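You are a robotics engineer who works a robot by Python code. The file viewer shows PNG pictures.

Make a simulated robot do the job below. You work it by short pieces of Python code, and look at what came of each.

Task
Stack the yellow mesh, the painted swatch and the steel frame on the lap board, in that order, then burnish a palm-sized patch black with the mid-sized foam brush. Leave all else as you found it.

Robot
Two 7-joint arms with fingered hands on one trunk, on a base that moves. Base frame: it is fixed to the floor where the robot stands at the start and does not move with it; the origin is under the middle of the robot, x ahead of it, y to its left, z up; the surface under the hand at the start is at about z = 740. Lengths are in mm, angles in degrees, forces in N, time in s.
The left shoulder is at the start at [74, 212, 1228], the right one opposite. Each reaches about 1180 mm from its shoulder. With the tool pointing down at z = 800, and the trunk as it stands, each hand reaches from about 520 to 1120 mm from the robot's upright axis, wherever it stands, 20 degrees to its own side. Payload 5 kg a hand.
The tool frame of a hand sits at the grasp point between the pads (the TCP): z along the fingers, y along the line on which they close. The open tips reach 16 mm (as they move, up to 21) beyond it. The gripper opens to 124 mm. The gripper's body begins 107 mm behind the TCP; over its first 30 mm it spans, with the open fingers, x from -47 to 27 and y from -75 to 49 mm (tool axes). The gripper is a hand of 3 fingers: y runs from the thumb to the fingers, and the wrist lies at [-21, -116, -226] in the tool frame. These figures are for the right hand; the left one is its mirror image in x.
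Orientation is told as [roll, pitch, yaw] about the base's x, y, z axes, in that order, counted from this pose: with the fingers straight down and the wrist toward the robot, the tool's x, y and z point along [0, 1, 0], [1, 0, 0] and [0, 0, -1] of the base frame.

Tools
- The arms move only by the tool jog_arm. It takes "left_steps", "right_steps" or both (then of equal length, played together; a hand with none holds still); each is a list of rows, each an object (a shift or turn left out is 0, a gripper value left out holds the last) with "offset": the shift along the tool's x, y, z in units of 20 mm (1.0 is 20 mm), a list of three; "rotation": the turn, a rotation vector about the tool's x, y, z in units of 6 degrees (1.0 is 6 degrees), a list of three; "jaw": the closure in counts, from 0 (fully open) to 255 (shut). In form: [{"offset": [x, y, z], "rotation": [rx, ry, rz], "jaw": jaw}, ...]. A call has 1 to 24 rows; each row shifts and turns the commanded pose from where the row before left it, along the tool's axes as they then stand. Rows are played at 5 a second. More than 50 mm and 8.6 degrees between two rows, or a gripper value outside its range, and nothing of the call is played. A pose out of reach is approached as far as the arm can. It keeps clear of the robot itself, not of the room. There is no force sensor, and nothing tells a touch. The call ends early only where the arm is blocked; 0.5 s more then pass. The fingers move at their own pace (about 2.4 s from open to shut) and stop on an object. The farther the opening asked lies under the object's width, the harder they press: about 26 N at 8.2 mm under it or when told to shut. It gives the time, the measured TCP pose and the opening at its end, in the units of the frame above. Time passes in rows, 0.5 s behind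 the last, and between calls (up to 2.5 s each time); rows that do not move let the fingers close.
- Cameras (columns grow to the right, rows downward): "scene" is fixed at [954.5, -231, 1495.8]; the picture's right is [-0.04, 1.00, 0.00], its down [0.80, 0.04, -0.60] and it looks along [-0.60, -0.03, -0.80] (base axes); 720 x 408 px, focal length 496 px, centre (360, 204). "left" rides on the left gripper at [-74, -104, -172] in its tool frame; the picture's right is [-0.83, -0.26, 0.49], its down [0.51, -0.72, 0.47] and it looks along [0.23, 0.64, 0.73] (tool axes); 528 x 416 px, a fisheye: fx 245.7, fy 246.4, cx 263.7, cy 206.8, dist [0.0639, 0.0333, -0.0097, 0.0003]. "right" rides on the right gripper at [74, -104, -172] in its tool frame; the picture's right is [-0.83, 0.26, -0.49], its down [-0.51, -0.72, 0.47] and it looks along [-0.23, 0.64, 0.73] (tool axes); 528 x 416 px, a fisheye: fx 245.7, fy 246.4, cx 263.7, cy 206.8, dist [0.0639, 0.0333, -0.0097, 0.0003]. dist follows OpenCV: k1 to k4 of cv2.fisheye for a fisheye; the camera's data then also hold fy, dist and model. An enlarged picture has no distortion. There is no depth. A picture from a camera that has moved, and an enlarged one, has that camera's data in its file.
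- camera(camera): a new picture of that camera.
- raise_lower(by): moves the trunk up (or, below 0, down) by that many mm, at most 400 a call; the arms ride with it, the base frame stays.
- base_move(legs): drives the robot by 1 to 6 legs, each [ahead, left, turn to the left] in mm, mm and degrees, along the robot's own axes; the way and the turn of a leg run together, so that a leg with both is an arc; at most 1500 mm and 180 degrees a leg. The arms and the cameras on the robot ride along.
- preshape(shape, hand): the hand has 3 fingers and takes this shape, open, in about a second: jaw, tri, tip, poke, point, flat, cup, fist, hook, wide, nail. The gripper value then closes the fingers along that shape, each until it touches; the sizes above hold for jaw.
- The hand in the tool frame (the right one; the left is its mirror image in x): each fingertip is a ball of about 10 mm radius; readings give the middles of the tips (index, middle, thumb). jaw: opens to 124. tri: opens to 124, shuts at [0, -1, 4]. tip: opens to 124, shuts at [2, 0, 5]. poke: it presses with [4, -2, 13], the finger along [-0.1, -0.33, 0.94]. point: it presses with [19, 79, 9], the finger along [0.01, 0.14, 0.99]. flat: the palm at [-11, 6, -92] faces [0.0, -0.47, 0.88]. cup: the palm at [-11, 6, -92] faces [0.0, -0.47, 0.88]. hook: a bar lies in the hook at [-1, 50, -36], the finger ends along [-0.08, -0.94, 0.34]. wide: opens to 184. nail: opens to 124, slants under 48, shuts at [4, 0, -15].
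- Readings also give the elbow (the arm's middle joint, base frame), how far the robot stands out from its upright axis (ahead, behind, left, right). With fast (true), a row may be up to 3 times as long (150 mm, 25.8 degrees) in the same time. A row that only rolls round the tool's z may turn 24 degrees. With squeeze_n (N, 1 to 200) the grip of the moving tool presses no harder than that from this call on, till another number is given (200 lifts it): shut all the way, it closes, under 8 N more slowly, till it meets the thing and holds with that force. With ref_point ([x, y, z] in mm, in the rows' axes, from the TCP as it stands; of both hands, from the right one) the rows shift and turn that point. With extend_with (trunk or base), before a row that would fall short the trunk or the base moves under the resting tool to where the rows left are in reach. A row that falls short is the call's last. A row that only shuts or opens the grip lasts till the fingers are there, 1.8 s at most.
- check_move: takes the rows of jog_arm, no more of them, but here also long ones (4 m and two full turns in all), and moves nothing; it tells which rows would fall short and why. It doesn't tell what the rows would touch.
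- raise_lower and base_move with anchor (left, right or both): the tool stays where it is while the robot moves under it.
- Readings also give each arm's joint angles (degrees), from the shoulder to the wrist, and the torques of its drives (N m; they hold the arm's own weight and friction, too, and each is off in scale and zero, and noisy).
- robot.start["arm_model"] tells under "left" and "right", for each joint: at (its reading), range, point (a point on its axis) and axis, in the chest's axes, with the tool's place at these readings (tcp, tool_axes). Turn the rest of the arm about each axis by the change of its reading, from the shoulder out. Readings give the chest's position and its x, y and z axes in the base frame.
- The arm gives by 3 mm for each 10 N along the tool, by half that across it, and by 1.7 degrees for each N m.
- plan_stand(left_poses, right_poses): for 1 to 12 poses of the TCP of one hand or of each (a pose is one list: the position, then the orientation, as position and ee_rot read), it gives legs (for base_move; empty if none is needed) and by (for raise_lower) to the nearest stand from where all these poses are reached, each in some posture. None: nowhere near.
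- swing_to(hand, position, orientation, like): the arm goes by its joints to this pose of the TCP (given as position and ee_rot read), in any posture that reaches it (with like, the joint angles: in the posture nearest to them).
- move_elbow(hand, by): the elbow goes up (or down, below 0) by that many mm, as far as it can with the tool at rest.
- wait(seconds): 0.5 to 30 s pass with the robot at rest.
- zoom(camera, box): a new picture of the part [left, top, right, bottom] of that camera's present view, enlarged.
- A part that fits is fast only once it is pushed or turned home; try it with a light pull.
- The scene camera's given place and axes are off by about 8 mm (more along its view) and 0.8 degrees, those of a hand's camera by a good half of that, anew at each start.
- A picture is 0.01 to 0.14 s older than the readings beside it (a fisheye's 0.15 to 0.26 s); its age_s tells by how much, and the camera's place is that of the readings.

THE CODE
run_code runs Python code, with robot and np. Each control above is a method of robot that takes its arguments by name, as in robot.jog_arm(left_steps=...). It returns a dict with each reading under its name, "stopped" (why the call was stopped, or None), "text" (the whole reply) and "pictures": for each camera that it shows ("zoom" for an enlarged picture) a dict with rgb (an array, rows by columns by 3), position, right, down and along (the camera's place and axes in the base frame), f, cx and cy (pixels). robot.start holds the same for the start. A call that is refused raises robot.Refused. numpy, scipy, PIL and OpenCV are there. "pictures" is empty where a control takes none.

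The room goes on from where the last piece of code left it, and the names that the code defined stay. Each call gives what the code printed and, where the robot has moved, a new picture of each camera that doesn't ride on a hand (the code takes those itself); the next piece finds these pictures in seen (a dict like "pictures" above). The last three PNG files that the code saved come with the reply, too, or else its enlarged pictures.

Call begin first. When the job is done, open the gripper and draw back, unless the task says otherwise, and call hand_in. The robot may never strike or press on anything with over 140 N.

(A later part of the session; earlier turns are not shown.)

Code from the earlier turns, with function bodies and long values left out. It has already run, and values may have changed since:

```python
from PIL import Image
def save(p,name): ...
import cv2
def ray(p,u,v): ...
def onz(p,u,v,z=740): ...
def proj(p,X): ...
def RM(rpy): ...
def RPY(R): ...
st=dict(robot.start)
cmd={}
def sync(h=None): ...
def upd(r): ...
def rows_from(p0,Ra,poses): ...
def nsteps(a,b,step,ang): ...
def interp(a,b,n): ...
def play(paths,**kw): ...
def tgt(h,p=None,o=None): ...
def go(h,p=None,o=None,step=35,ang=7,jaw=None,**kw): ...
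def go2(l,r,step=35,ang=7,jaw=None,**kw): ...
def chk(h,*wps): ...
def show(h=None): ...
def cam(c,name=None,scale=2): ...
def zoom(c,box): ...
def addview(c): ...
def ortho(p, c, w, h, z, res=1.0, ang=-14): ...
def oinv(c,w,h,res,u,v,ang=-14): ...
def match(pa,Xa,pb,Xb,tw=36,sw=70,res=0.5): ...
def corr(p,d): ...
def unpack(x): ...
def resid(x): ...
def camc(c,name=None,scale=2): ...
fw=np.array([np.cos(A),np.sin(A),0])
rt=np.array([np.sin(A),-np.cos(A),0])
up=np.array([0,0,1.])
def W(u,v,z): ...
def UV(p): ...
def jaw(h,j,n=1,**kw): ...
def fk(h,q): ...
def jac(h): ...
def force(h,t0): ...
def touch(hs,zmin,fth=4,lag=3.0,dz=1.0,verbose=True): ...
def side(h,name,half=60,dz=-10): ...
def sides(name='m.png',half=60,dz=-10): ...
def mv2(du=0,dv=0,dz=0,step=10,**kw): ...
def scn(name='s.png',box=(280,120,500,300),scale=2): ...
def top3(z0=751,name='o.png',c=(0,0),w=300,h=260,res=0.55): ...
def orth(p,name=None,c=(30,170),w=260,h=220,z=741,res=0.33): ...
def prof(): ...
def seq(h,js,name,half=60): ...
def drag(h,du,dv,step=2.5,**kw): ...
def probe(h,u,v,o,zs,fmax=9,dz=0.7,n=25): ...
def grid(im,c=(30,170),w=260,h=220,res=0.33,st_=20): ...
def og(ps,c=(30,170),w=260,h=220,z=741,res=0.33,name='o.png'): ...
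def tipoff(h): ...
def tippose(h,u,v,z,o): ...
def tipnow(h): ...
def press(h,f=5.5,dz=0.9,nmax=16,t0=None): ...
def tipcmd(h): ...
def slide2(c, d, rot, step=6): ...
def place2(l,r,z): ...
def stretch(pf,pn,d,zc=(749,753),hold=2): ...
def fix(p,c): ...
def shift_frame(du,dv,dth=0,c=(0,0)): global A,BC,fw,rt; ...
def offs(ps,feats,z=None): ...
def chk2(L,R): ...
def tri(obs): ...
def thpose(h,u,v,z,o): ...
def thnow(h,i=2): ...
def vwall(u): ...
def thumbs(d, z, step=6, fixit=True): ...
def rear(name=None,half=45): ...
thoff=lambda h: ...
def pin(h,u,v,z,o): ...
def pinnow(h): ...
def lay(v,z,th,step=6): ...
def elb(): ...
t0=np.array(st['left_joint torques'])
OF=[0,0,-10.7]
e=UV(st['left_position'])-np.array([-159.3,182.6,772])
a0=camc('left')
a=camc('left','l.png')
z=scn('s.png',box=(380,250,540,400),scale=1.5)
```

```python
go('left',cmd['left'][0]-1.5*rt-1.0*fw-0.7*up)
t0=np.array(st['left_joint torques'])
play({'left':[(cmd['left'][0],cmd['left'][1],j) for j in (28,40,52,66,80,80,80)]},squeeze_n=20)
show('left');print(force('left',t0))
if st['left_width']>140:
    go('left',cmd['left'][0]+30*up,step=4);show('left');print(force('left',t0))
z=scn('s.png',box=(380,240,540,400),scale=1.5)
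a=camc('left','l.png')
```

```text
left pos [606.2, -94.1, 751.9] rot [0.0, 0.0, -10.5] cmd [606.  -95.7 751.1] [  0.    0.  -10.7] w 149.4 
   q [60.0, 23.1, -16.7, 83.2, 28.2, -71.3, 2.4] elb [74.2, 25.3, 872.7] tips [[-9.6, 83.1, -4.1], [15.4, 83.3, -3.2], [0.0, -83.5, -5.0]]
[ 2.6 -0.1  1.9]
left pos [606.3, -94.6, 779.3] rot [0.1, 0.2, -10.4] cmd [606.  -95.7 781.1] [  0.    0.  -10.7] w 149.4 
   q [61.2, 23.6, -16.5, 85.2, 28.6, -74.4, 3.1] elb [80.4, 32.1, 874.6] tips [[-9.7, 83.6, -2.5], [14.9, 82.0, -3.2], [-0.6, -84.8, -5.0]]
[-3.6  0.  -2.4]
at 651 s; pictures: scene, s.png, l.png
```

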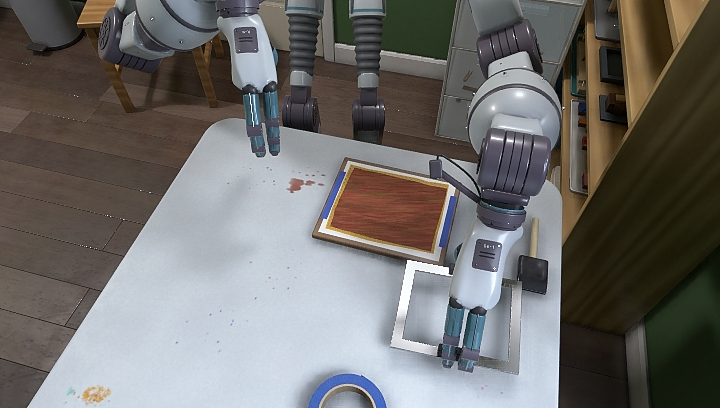

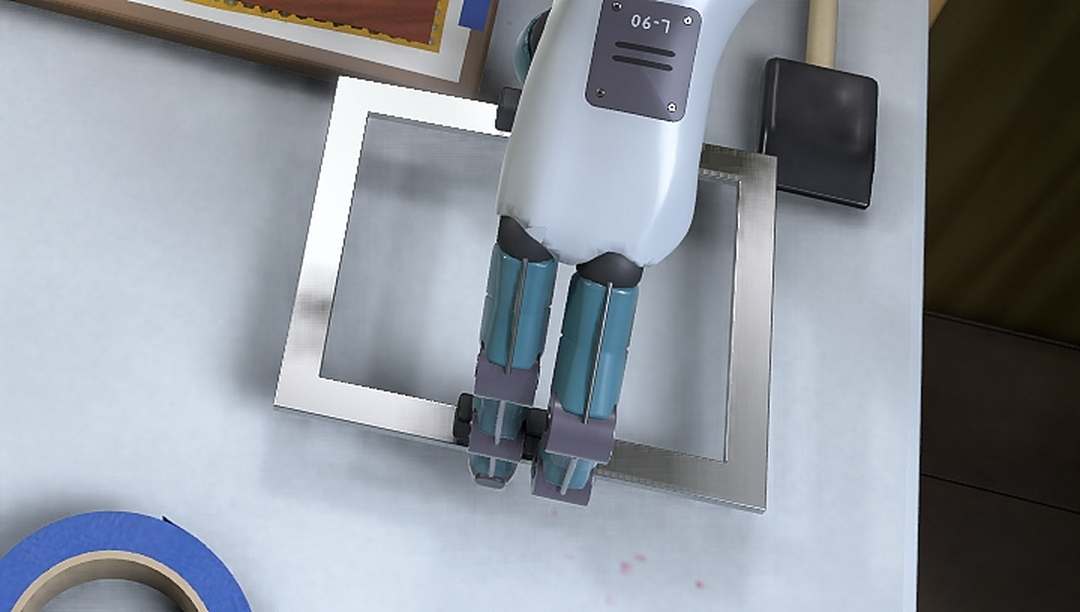

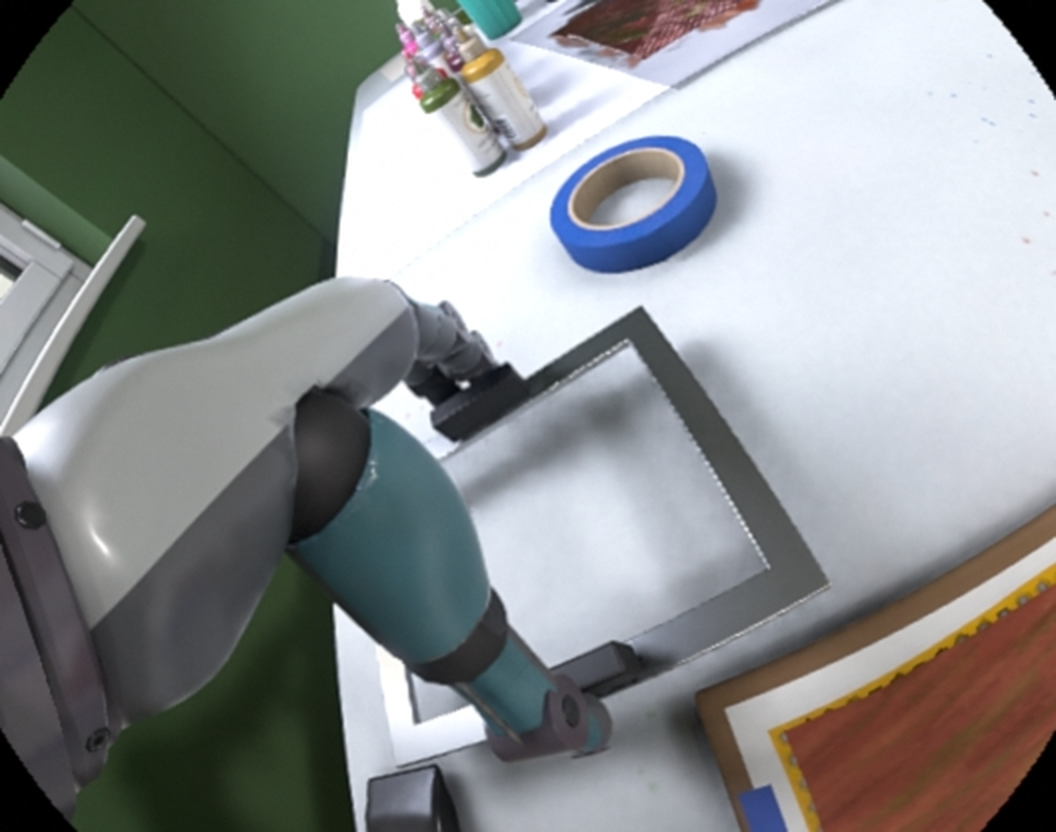

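```python
go('left',cmd['left'][0]+25*up,step=8)
OF=[0,0,-14]
go('left',W(2,1,808),OF,step=12,ang=2);elb()
go('left',W(2,1,782),OF,step=6)
go('right',W(250,30,850),[0,0,35])
upd(robot.wait(seconds=0.5));print(UV(st['left_position']),st['left_ee_rot'],st['left_width'])
a=camc('left');b=camc('right','r.png');z=scn('s.png',scale=1.5)
zf=st['left_position'][2]-7.5
Image.fromarray(np.vstack([np.hstack([grid(ortho(p,W(0,0,0),280,230,zz,0.52),(0,0),280,230,0.52) for p in (z,a,b)]) for zz in (zf,755)])).save('o.png')
```

```text
L elbow [-42.9, 39.5, 811.6] out y 121 R elbow [39.4, -776.5, 854.5]
[  1.    2.2 782.2] [0.0, 0.4, -13.8] 148.4
at 664 s; pictures: scene, r.png, s.png, o.png
```

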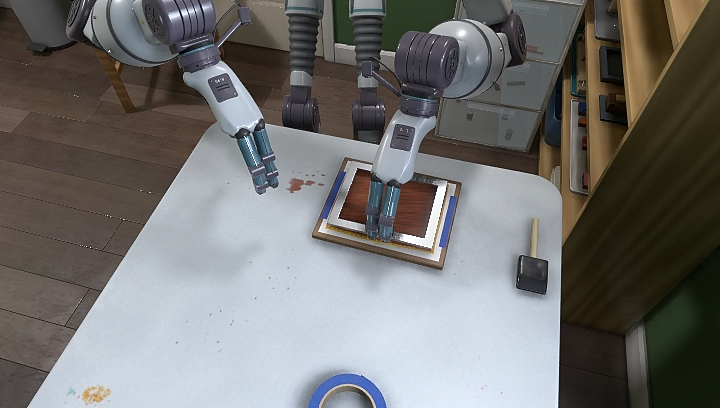

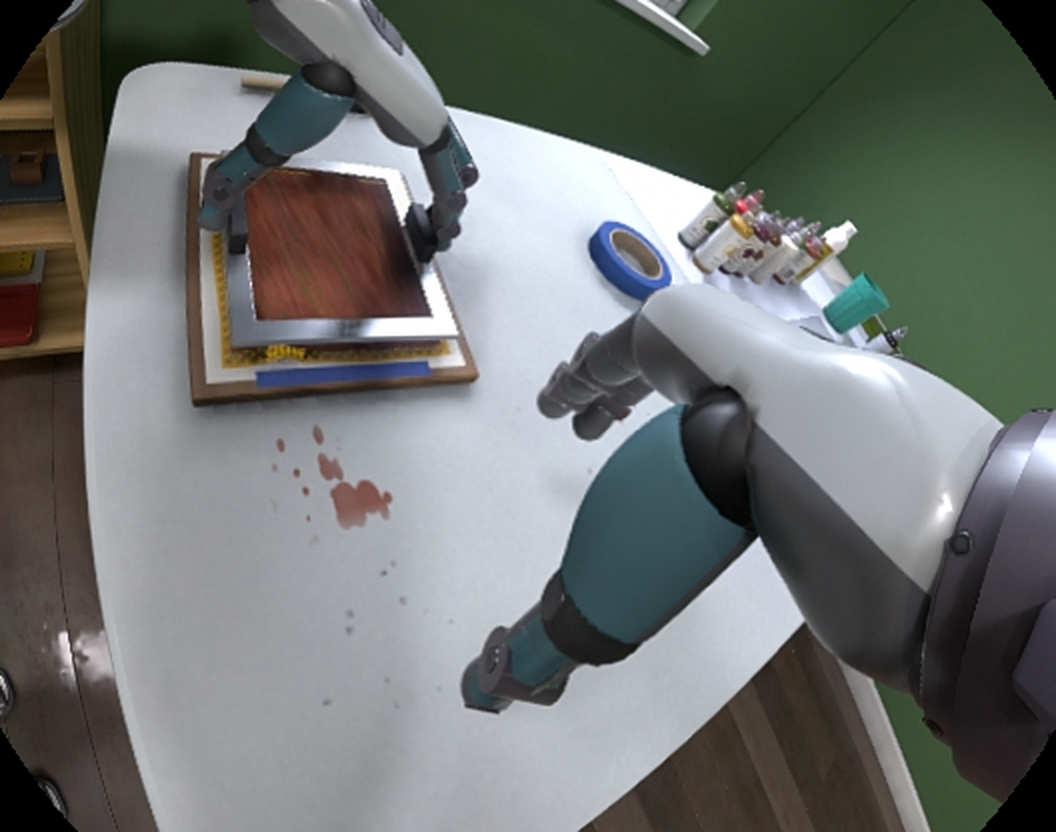

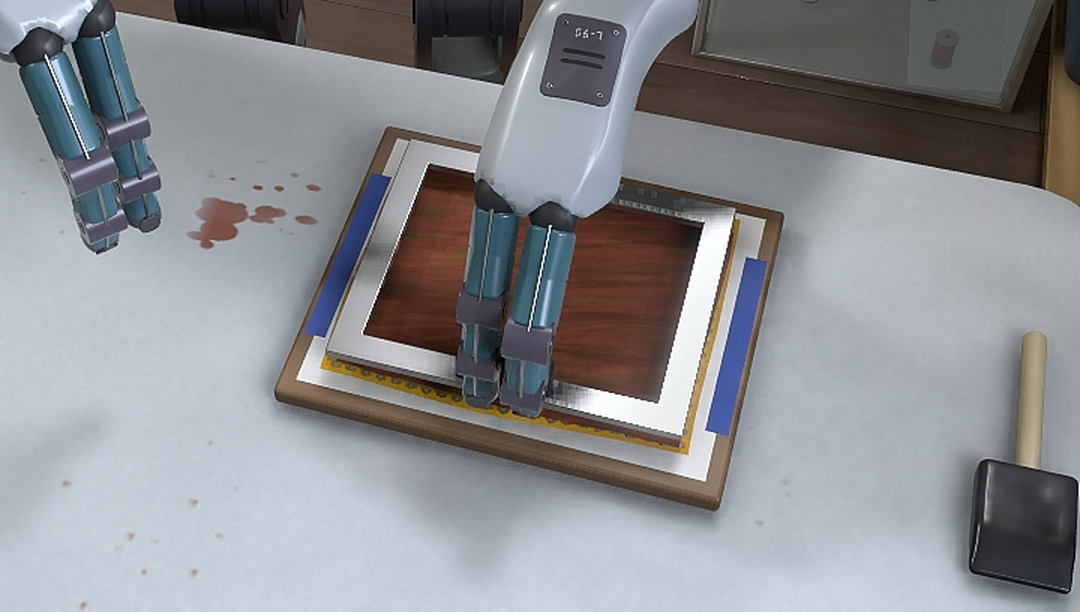

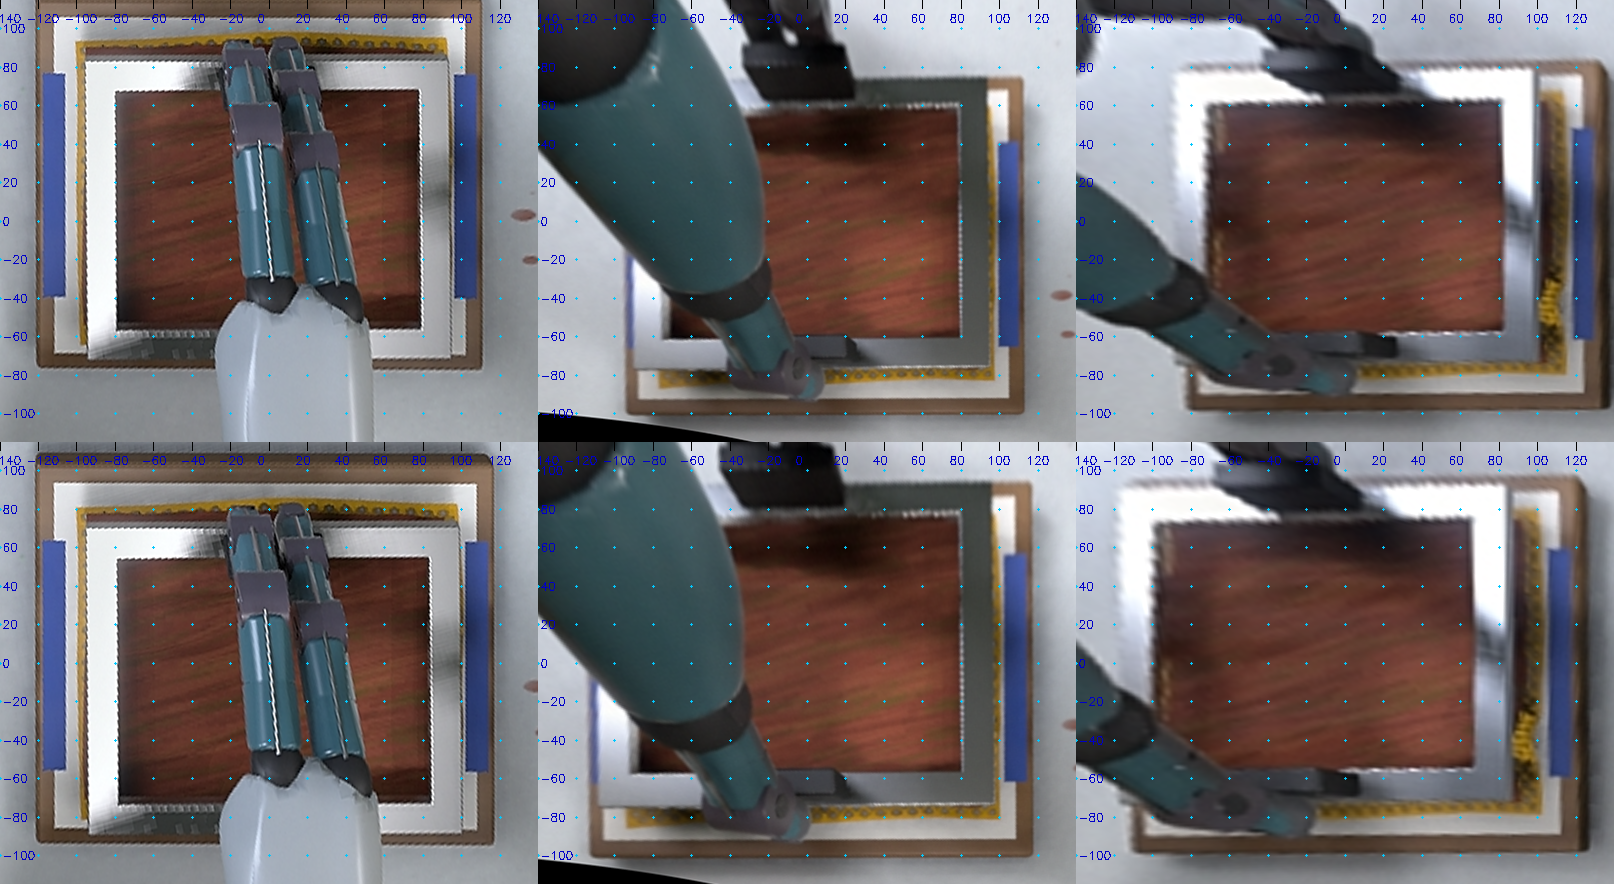

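```python
go('left',cmd['left'][0]-1.5*fw-9*up,step=4)
T0=touch('left',758,fth=6,lag=4.5)
print(UV(st['left_position']),st['left_ee_rot'],st['left_width'])
b=camc('right');c=proj(b,W(40,0,758))[0];z=zoom('right',[c[0]-70,c[1]-70,c[0]+70,c[1]+70]);Image.fromarray(z['rgb']).resize((1056,1056),Image.LANCZOS).save('z.png')
```

```text
left cmd 772.0 z 770.4 lag 0.5 f [-0.4  0.2 -0.6] w 148.5 |
 left cmd 771.0 z 769.7 lag 0.8 f [-1.   0.5  0.3] w 148.5 |
 left cmd 770.0 z 769.5 lag 1.6 f [0.1 0.6 0.3] w 148.5 |
 left cmd 769.0 z 769.0 lag 2.1 f [ 0.5 -0.1  1.6] w 148.5 |
 left cmd 768.0 z 768.6 lag 2.7 f [-0.9  0.6  4.5] w 148.5 |
 left cmd 767.0 z 766.9 lag 2.0 f [0.  0.3 5. ] w 148.6 |
 left cmd 766.0 z 766.7 lag 2.8 f [0.6 0.2 7.6] w 148.6 |
[  1.9  -0.1 766.7] [0.1, -0.1, -13.8] 148.6
at 670 s; pictures: scene, z.png
```

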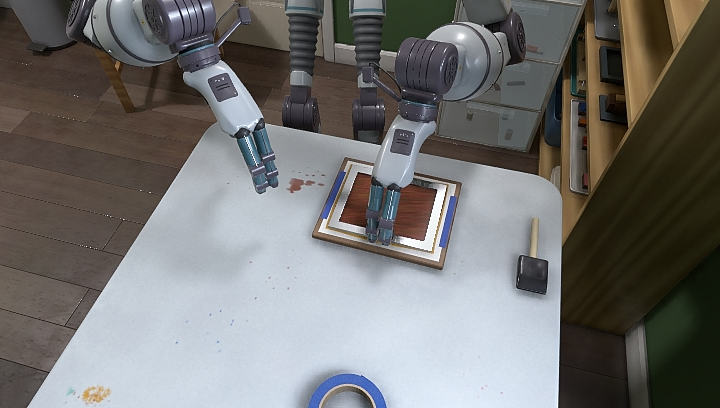

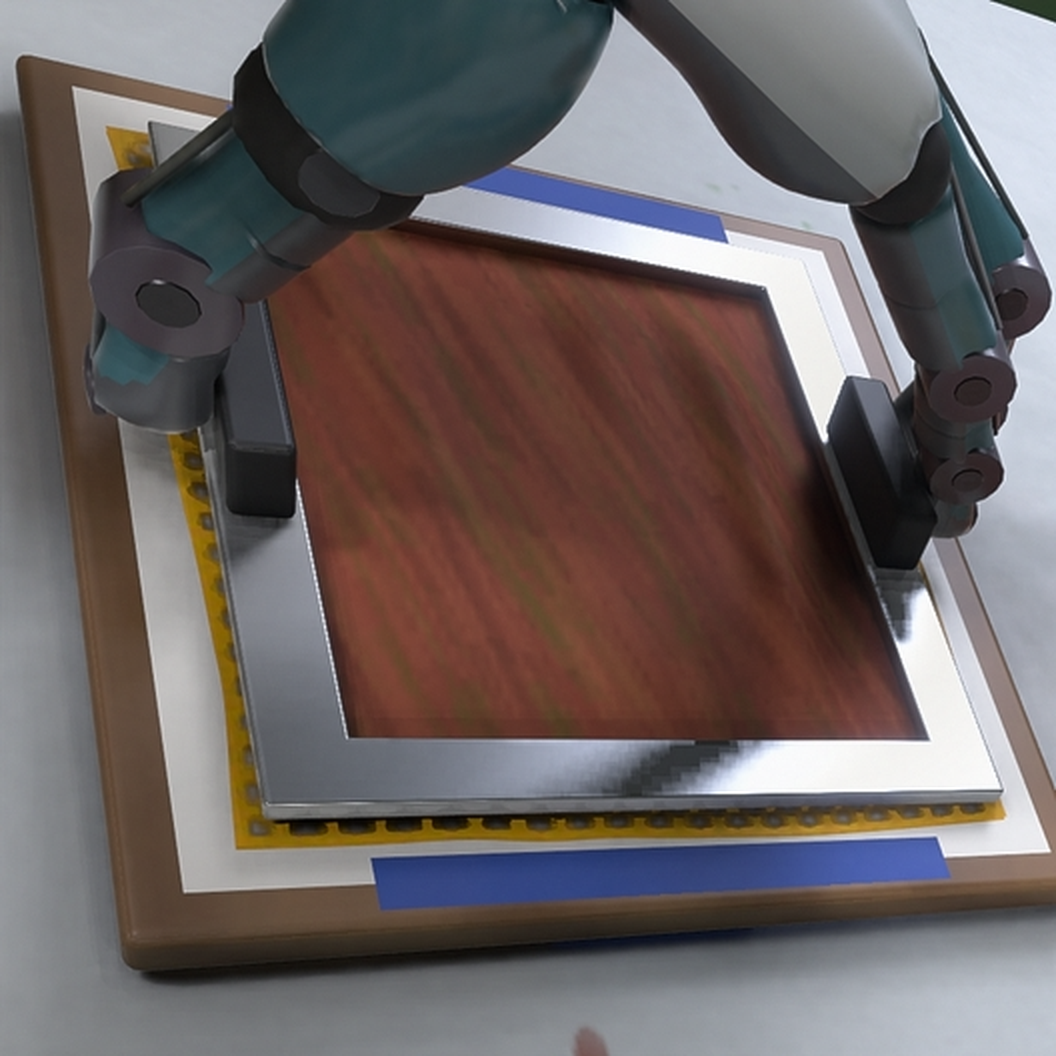

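```python
play({'left':[(cmd['left'][0],cmd['left'][1],j) for j in (50,35,20,10,10,10)]});print(st['left_width'])
go('left',cmd['left'][0]+20*up,step=5);go('left',cmd['left'][0]+60*up,step=15)
upd(robot.preshape(shape='jaw',hand='left'))
bv=[]
for p,o in [(W(-220,70,850),[0,0,-25]),(W(-310,50,840),[0,0,-14])]:
    print(chk('left',(p,o)).split('\n')[0])
    go('left',p,o,step=25);elb();upd(robot.wait(seconds=0.5));bv.append(camc('left'))
z=scn('s.png',scale=1.5);b=camc('right')
Image.fromarray(np.hstack([cv2.resize(v['rgb'],None,fx=1.5,fy=1.5,interpolation=cv2.INTER_CUBIC) for v in bv])).save('m.png')
og([z,b],c=(0,0),w=280,h=240,res=0.36,z=757)
```

```text
177.7
every row is in reach
L elbow [17.2, 125.4, 893.7] out y 204 R elbow [14.7, -838.1, 879.9]
every row is in reach
L elbow [-2.6, 142.0, 901.0] out y 229 R elbow [14.1, -838.4, 878.8]
at 684 s; pictures: scene, s.png, m.png, o.png
```

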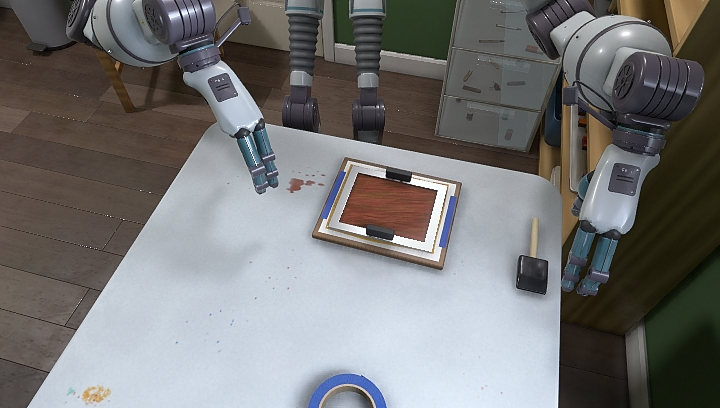

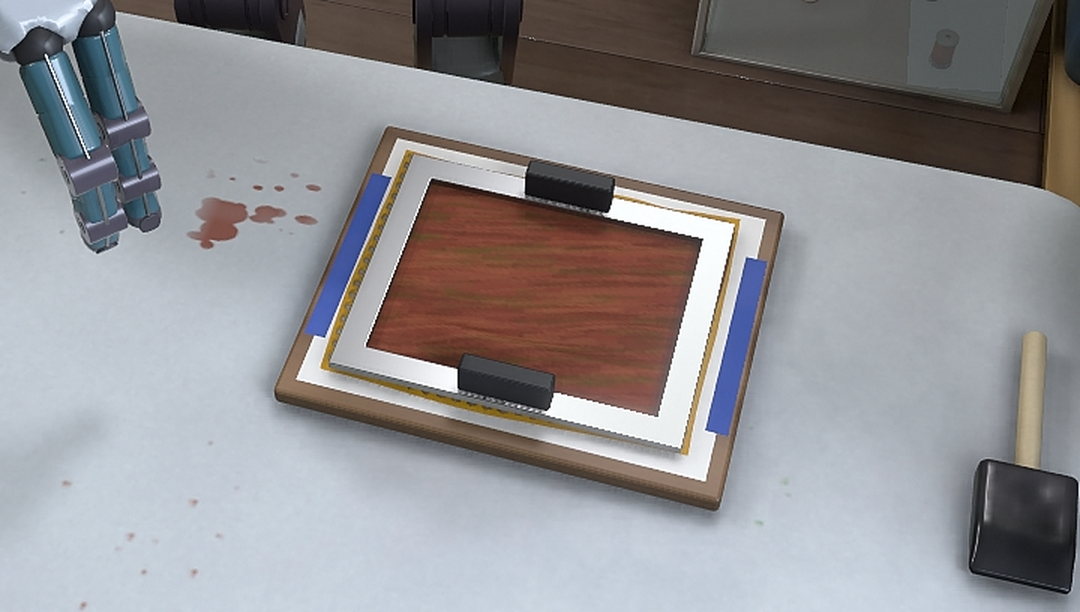

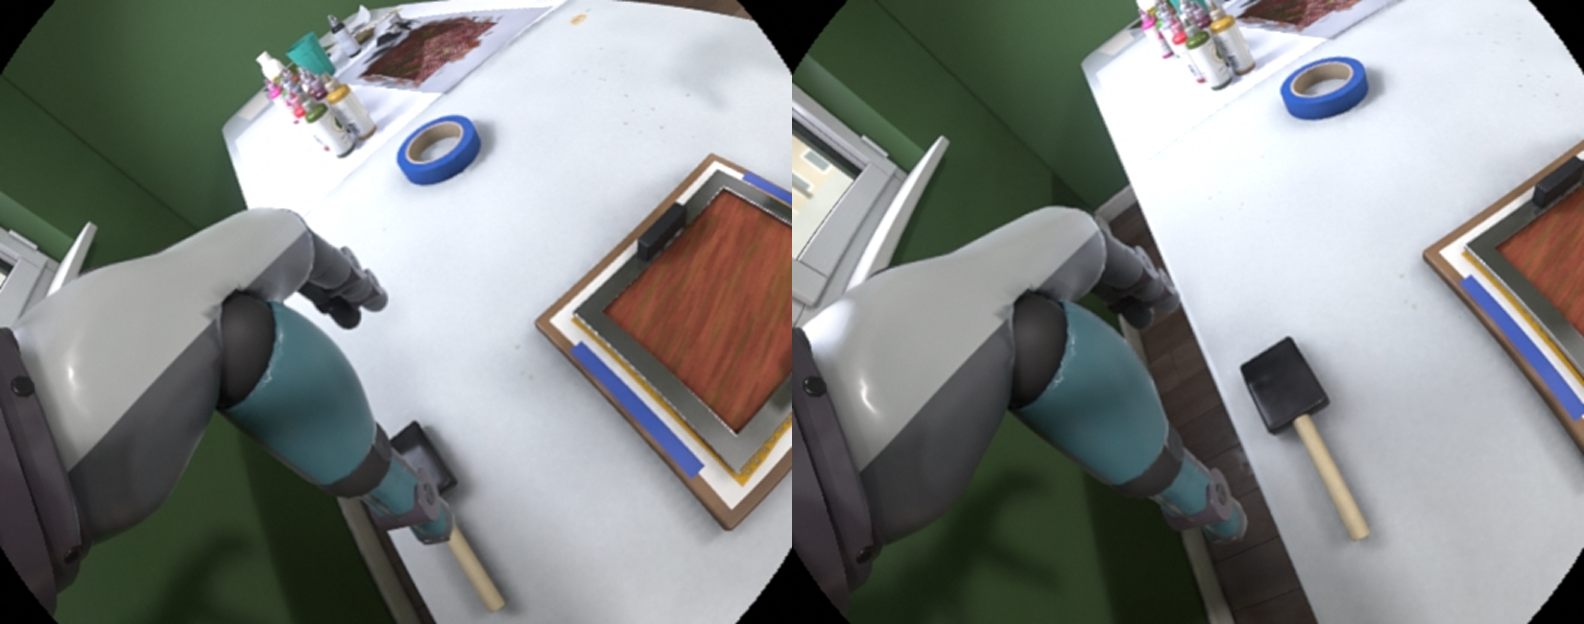

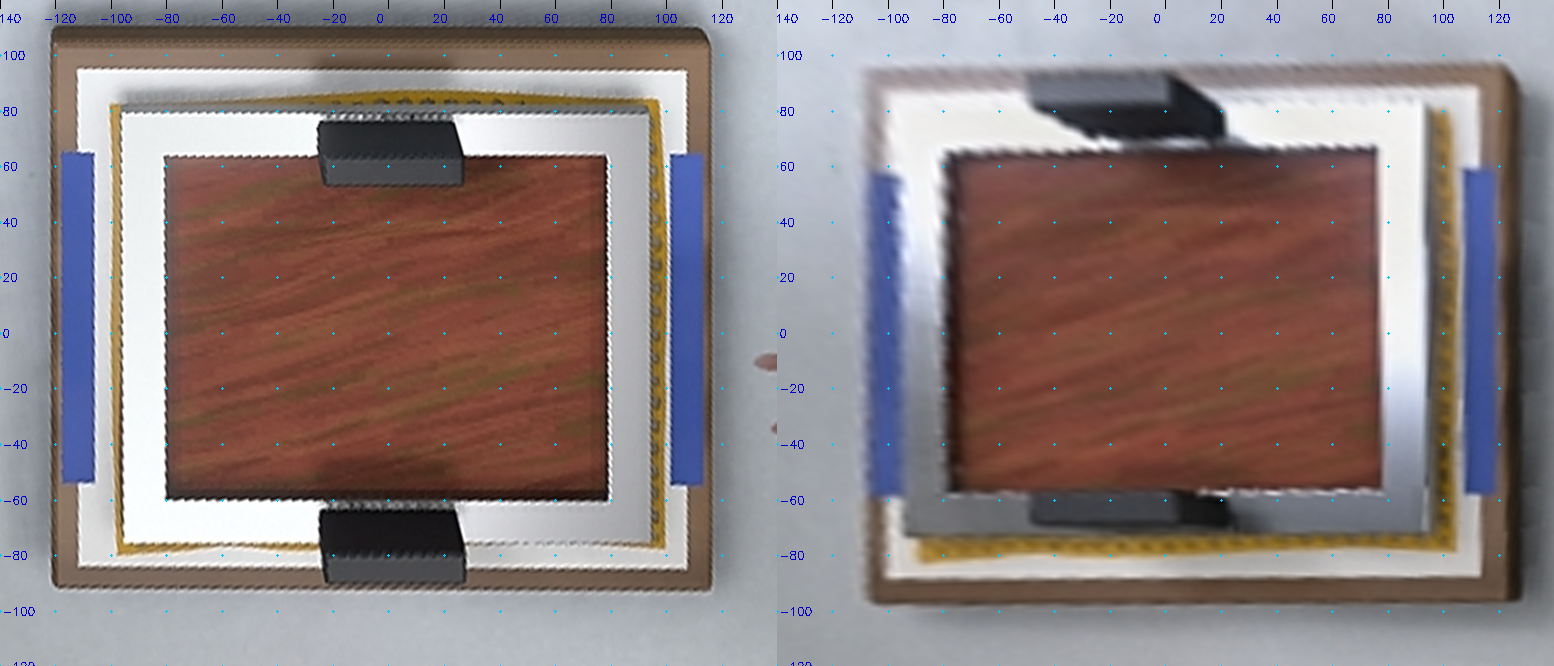

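```python
a=bv[1];c=proj(a,W(-270,20,750))[0]
za=fix(zoom('left',[c[0]-80,c[1]-80,c[0]+80,c[1]+80]),'left')
zs_=fix(zoom('scene',[450,205,610,296]),'scene')
b=camc('right');c=proj(b,W(-270,20,750))[0];zb=fix(zoom('right',[c[0]-40,c[1]-40,c[0]+40,c[1]+40]),'right')
Image.fromarray(za['rgb']).resize((1056,1056),Image.LANCZOS).save('za.png')
Image.fromarray(zb['rgb']).resize((1056,1056),Image.LANCZOS).save('zb.png')
og([zs_,za,zb],c=(-270,20),w=120,h=200,res=0.25,z=749)
```

```text
at 686 s; pictures: za.png, zb.png, o.png
```

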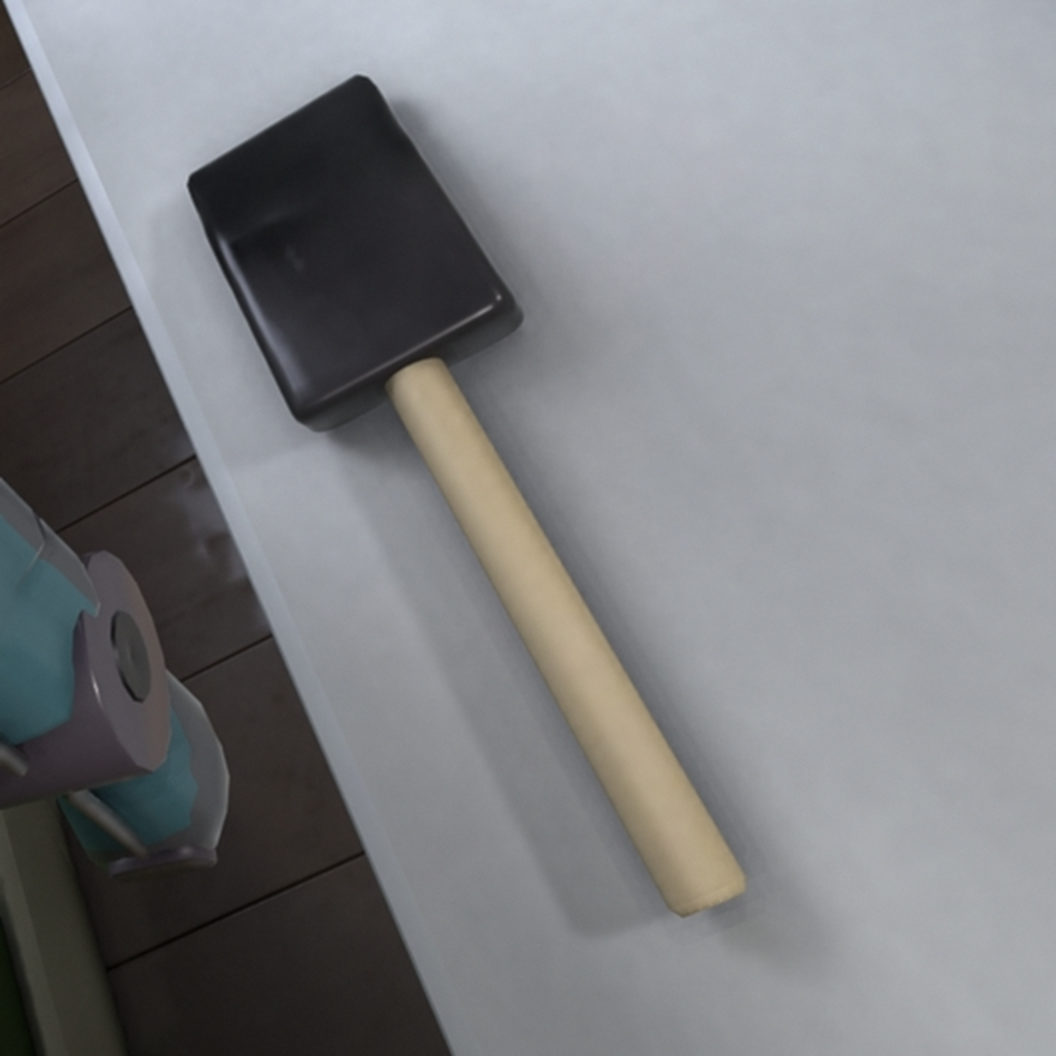

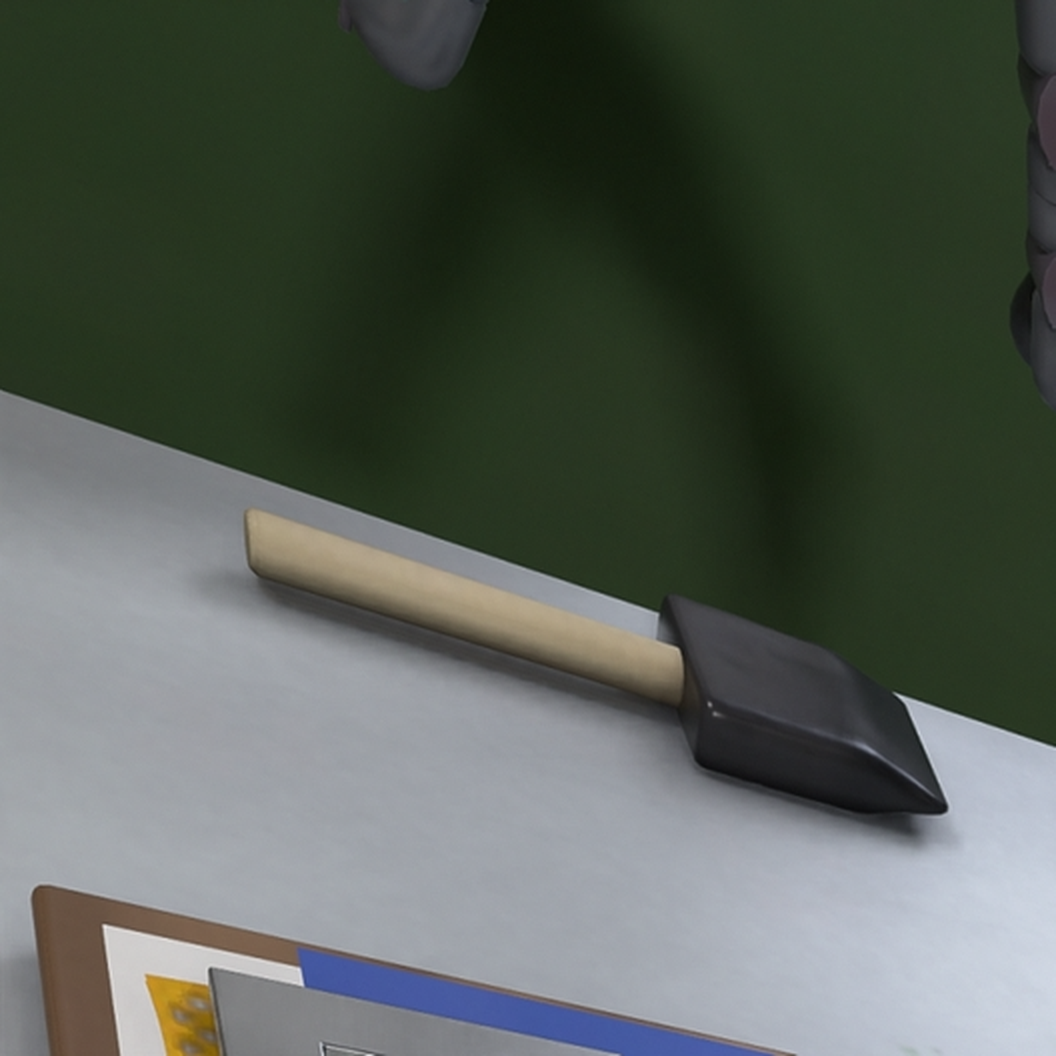

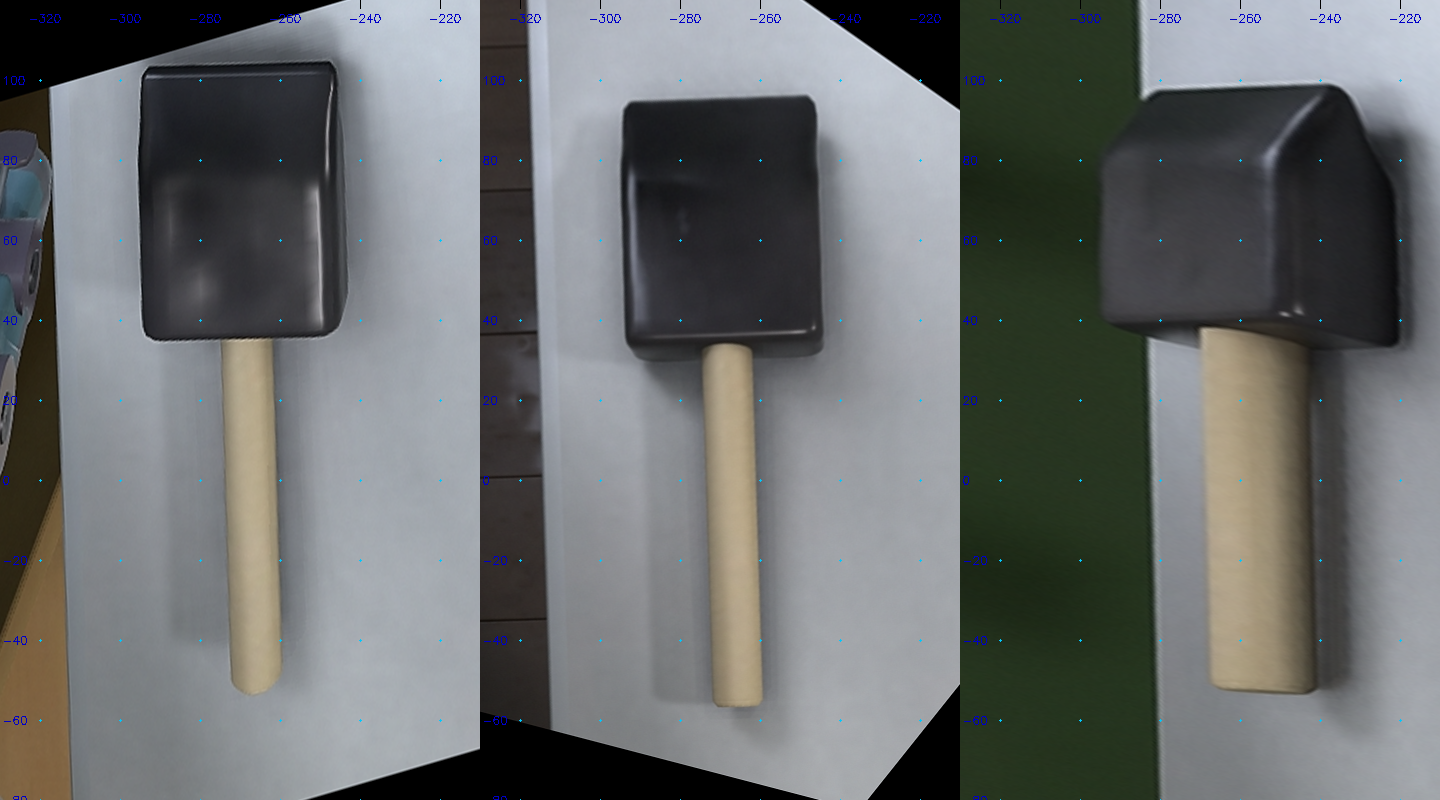

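```python
OBR=[0,0,-102.3]
print(chk('left',(W(-267,0,830),OBR),(W(-267,0,755),OBR)))
upd(robot.move_elbow(hand='left',by=-40));elb()
go('left',W(-230,20,840),[0,0,-45],step=20,jaw=160);elb()
go('left',W(-250,5,830),[0,0,-75],step=20);elb()
if st['left_elbow'][1]>150: upd(robot.move_elbow(hand='left',by=-50));elb()
go('left',W(-267,0,800),OBR,step=15);elb();show('left');print(UV(st['left_position']))
upd(robot.wait(seconds=0.5));a=camc('left','l.png')
b=camc('right');c=proj(b,W(-270,10,770))[0];zb=fix(zoom('right',[c[0]-45,c[1]-45,c[0]+45,c[1]+45]),'right');Image.fromarray(zb['rgb']).save('zb.png')
og([a],c=(-270,20),w=120,h=200,res=0.3,z=749)
```

```text
every row is in reach
left fingertips at the last pose, as now bent (base frame): [[433.0, -13.0, 750.0], [455.0, -19.0, 749.0], [472.0, 126.0, 752.0]]
L elbow [20.8, 73.6, 859.2] out y 203 R elbow [14.9, -837.8, 879.0]
L elbow [6.1, 85.8, 859.7] out y 200 R elbow [15.9, -837.0, 879.1]
L elbow [30.8, 125.5, 909.2] out y 247 R elbow [15.9, -837.0, 879.1]
L elbow [61.9, 163.0, 965.2] out y 274 R elbow [15.6, -838.6, 881.3]
left pos [456.4, 53.8, 799.7] rot [0.0, 0.0, -102.2] cmd [456.1  53.5 800. ] [   0.     0.  -102.3] w 46.4 
   q [66.7, 42.7, -22.3, 72.3, 85.6, -103.8, -90.7] elb [61.9, 163.0, 965.2] tips [[-7.5, 33.6, 5.4], [15.0, 33.8, 4.9], [0.0, -34.0, 2.6]]
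[-267.4    0.2  799.7]
Traceback (most recent call last):
  File "code80", line 10, in <module>
    b=camc('right');c=proj(b,W(-270,10,770))[0];zb=fix(zoom('right',[c[0]-45,c[1]-45,c[0]+45,c[1]+45]),'right');Image.fromarray(zb['rgb']).save('zb.png')
                                                       ~~~~^^^^^^^^^^^^^^^^^^^^^^^^^^^^^^^^^^^^^^^^^^^
  File "code4", line 70, in zoom
    def zoom(c,box): return robot.zoom(camera=c,box=[int(round(b)) for b in box])['pictures']['zoom']
                            ~~~~~~~~~~^^^^^^^^^^^^^^^^^^^^^^^^^^^^^^^^^^^^^^^^^^^
Refused: -12 is not a number from 0 to 416
at 694 s; pictures: scene, l.png
```

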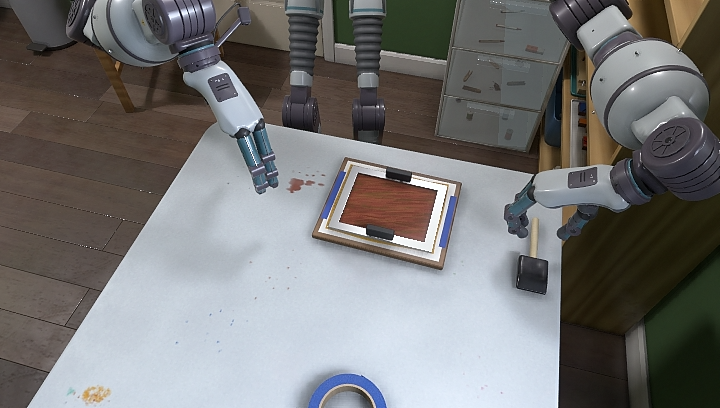

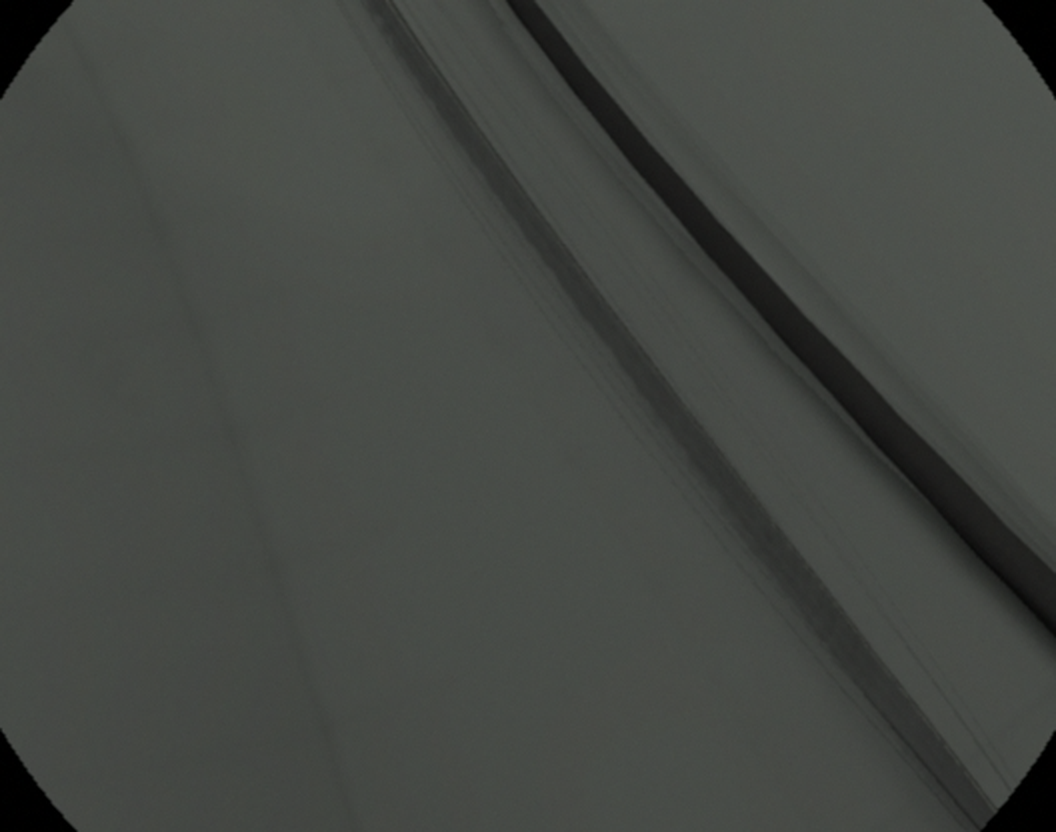

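```python
go('left',W(-230,20,850),[0,0,-40],step=20);elb()
upd(robot.move_elbow(hand='left',by=-50));elb()
print(chk('left',([230,20,900],[0,0,5])))
go('left',[330,0,900],[0,0,-10],step=25);elb()
go('left',[230,20,900],[0,0,5],step=25);elb();show('left')
OBR=[0,0,77.7]
print(chk('right',(W(0,60,900),[0,0,55]),(W(-267,0,850),OBR),(W(-267,0,755),OBR)))
```

```text
L elbow [-17.6, 187.6, 935.3] out y 273 R elbow [16.8, -840.4, 880.6]
L elbow [-5.5, 126.1, 883.9] out y 218 R elbow [14.1, -839.8, 881.8]
every row is in reach
left fingertips at the last pose, as now bent (base frame): [[264.0, 16.0, 895.0], [262.0, 39.0, 895.0], [197.0, 18.0, 897.0]]
L elbow [-109.9, 124.7, 843.4] out y 210 R elbow [16.0, -840.0, 877.8]
L elbow [-204.9, 111.6, 827.0] out y 195 R elbow [12.1, -841.4, 881.6]
left pos [230.1, 21.3, 900.4] rot [0.2, 0.2, 5.1] cmd [230.  20. 900.] [0. 0. 5.] w 46.3 
   q [21.0, 32.0, 21.3, 142.1, 35.0, -100.6, 16.6] elb [-204.9, 111.6, 827.0] tips [[-7.5, 33.6, 5.4], [15.0, 33.8, 4.9], [0.0, -34.0, 2.6]]
every row is in reach
right fingertips at the last pose, as now bent (base frame): [[463.0, 125.0, 751.0], [487.0, 120.0, 750.0], [442.0, -17.0, 753.0]]
at 703 s; pictures: scene
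```

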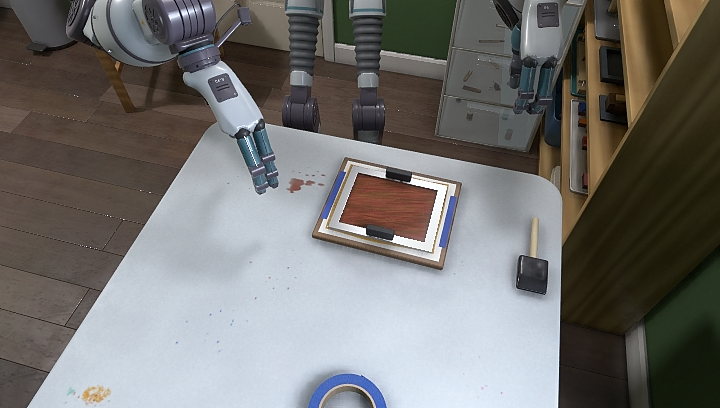

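```python
def zoomat(c,X,half,name=None,size=None):
    p=camc(c) if c!='scene' else fix(cam('scene'),'scene');q=proj(p,X)[0];H,Wd=p['rgb'].shape[:2]
    hx,hy=(half,half) if c!='scene' else (half,half*408/720)
    x0=np.clip(q[0]-hx,0,Wd-2*hx);y0=np.clip(q[1]-hy,0,H-2*hy)
    z=fix(zoom(c,[x0,y0,x0+2*hx,y0+2*hy]),c)
    if name:
        im=Image.fromarray(z['rgb']);s=size or 1.5;im.resize((int(im.width*s),int(im.height*s)),Image.LANCZOS).save(name)
    return z
go('right',W(0,60,900),[0,0,55],step=25,jaw=160);elb()
go('right',W(-267,0,850),OBR,step=25);elb()
go('right',W(-267,0,795),OBR,step=12);show('right');print(UV(st['right_position']))
upd(robot.wait(seconds=0.5));b=camc('right','r.png')
za=zoomat('left',W(-268,10,765),50,'za.png')
og([b],c=(-270,20),w=120,h=200,res=0.3,z=749)
```

```text
L elbow [-204.1, 112.0, 827.3] out y 195 R elbow [170.0, -647.8, 916.9]
L elbow [-204.5, 112.4, 825.9] out y 198 R elbow [242.5, -454.0, 1050.6]
right pos [458.0, 52.2, 792.5] rot [0.0, 0.3, 77.4] cmd [456.1  53.5 795. ] [ 0.   0.  77.7] w 46.8 
   q [96.7, -10.5, -83.7, 56.1, 75.5, -50.6, -14.5] elb [241.5, -452.6, 1060.2] tips [[7.5, 32.6, 5.3], [-16.4, 33.2, 5.3], [0.4, -34.1, 3.6]]
[-266.2    2.2  792.5]
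at 713 s; pictures: scene, r.png, za.png, o.png
```

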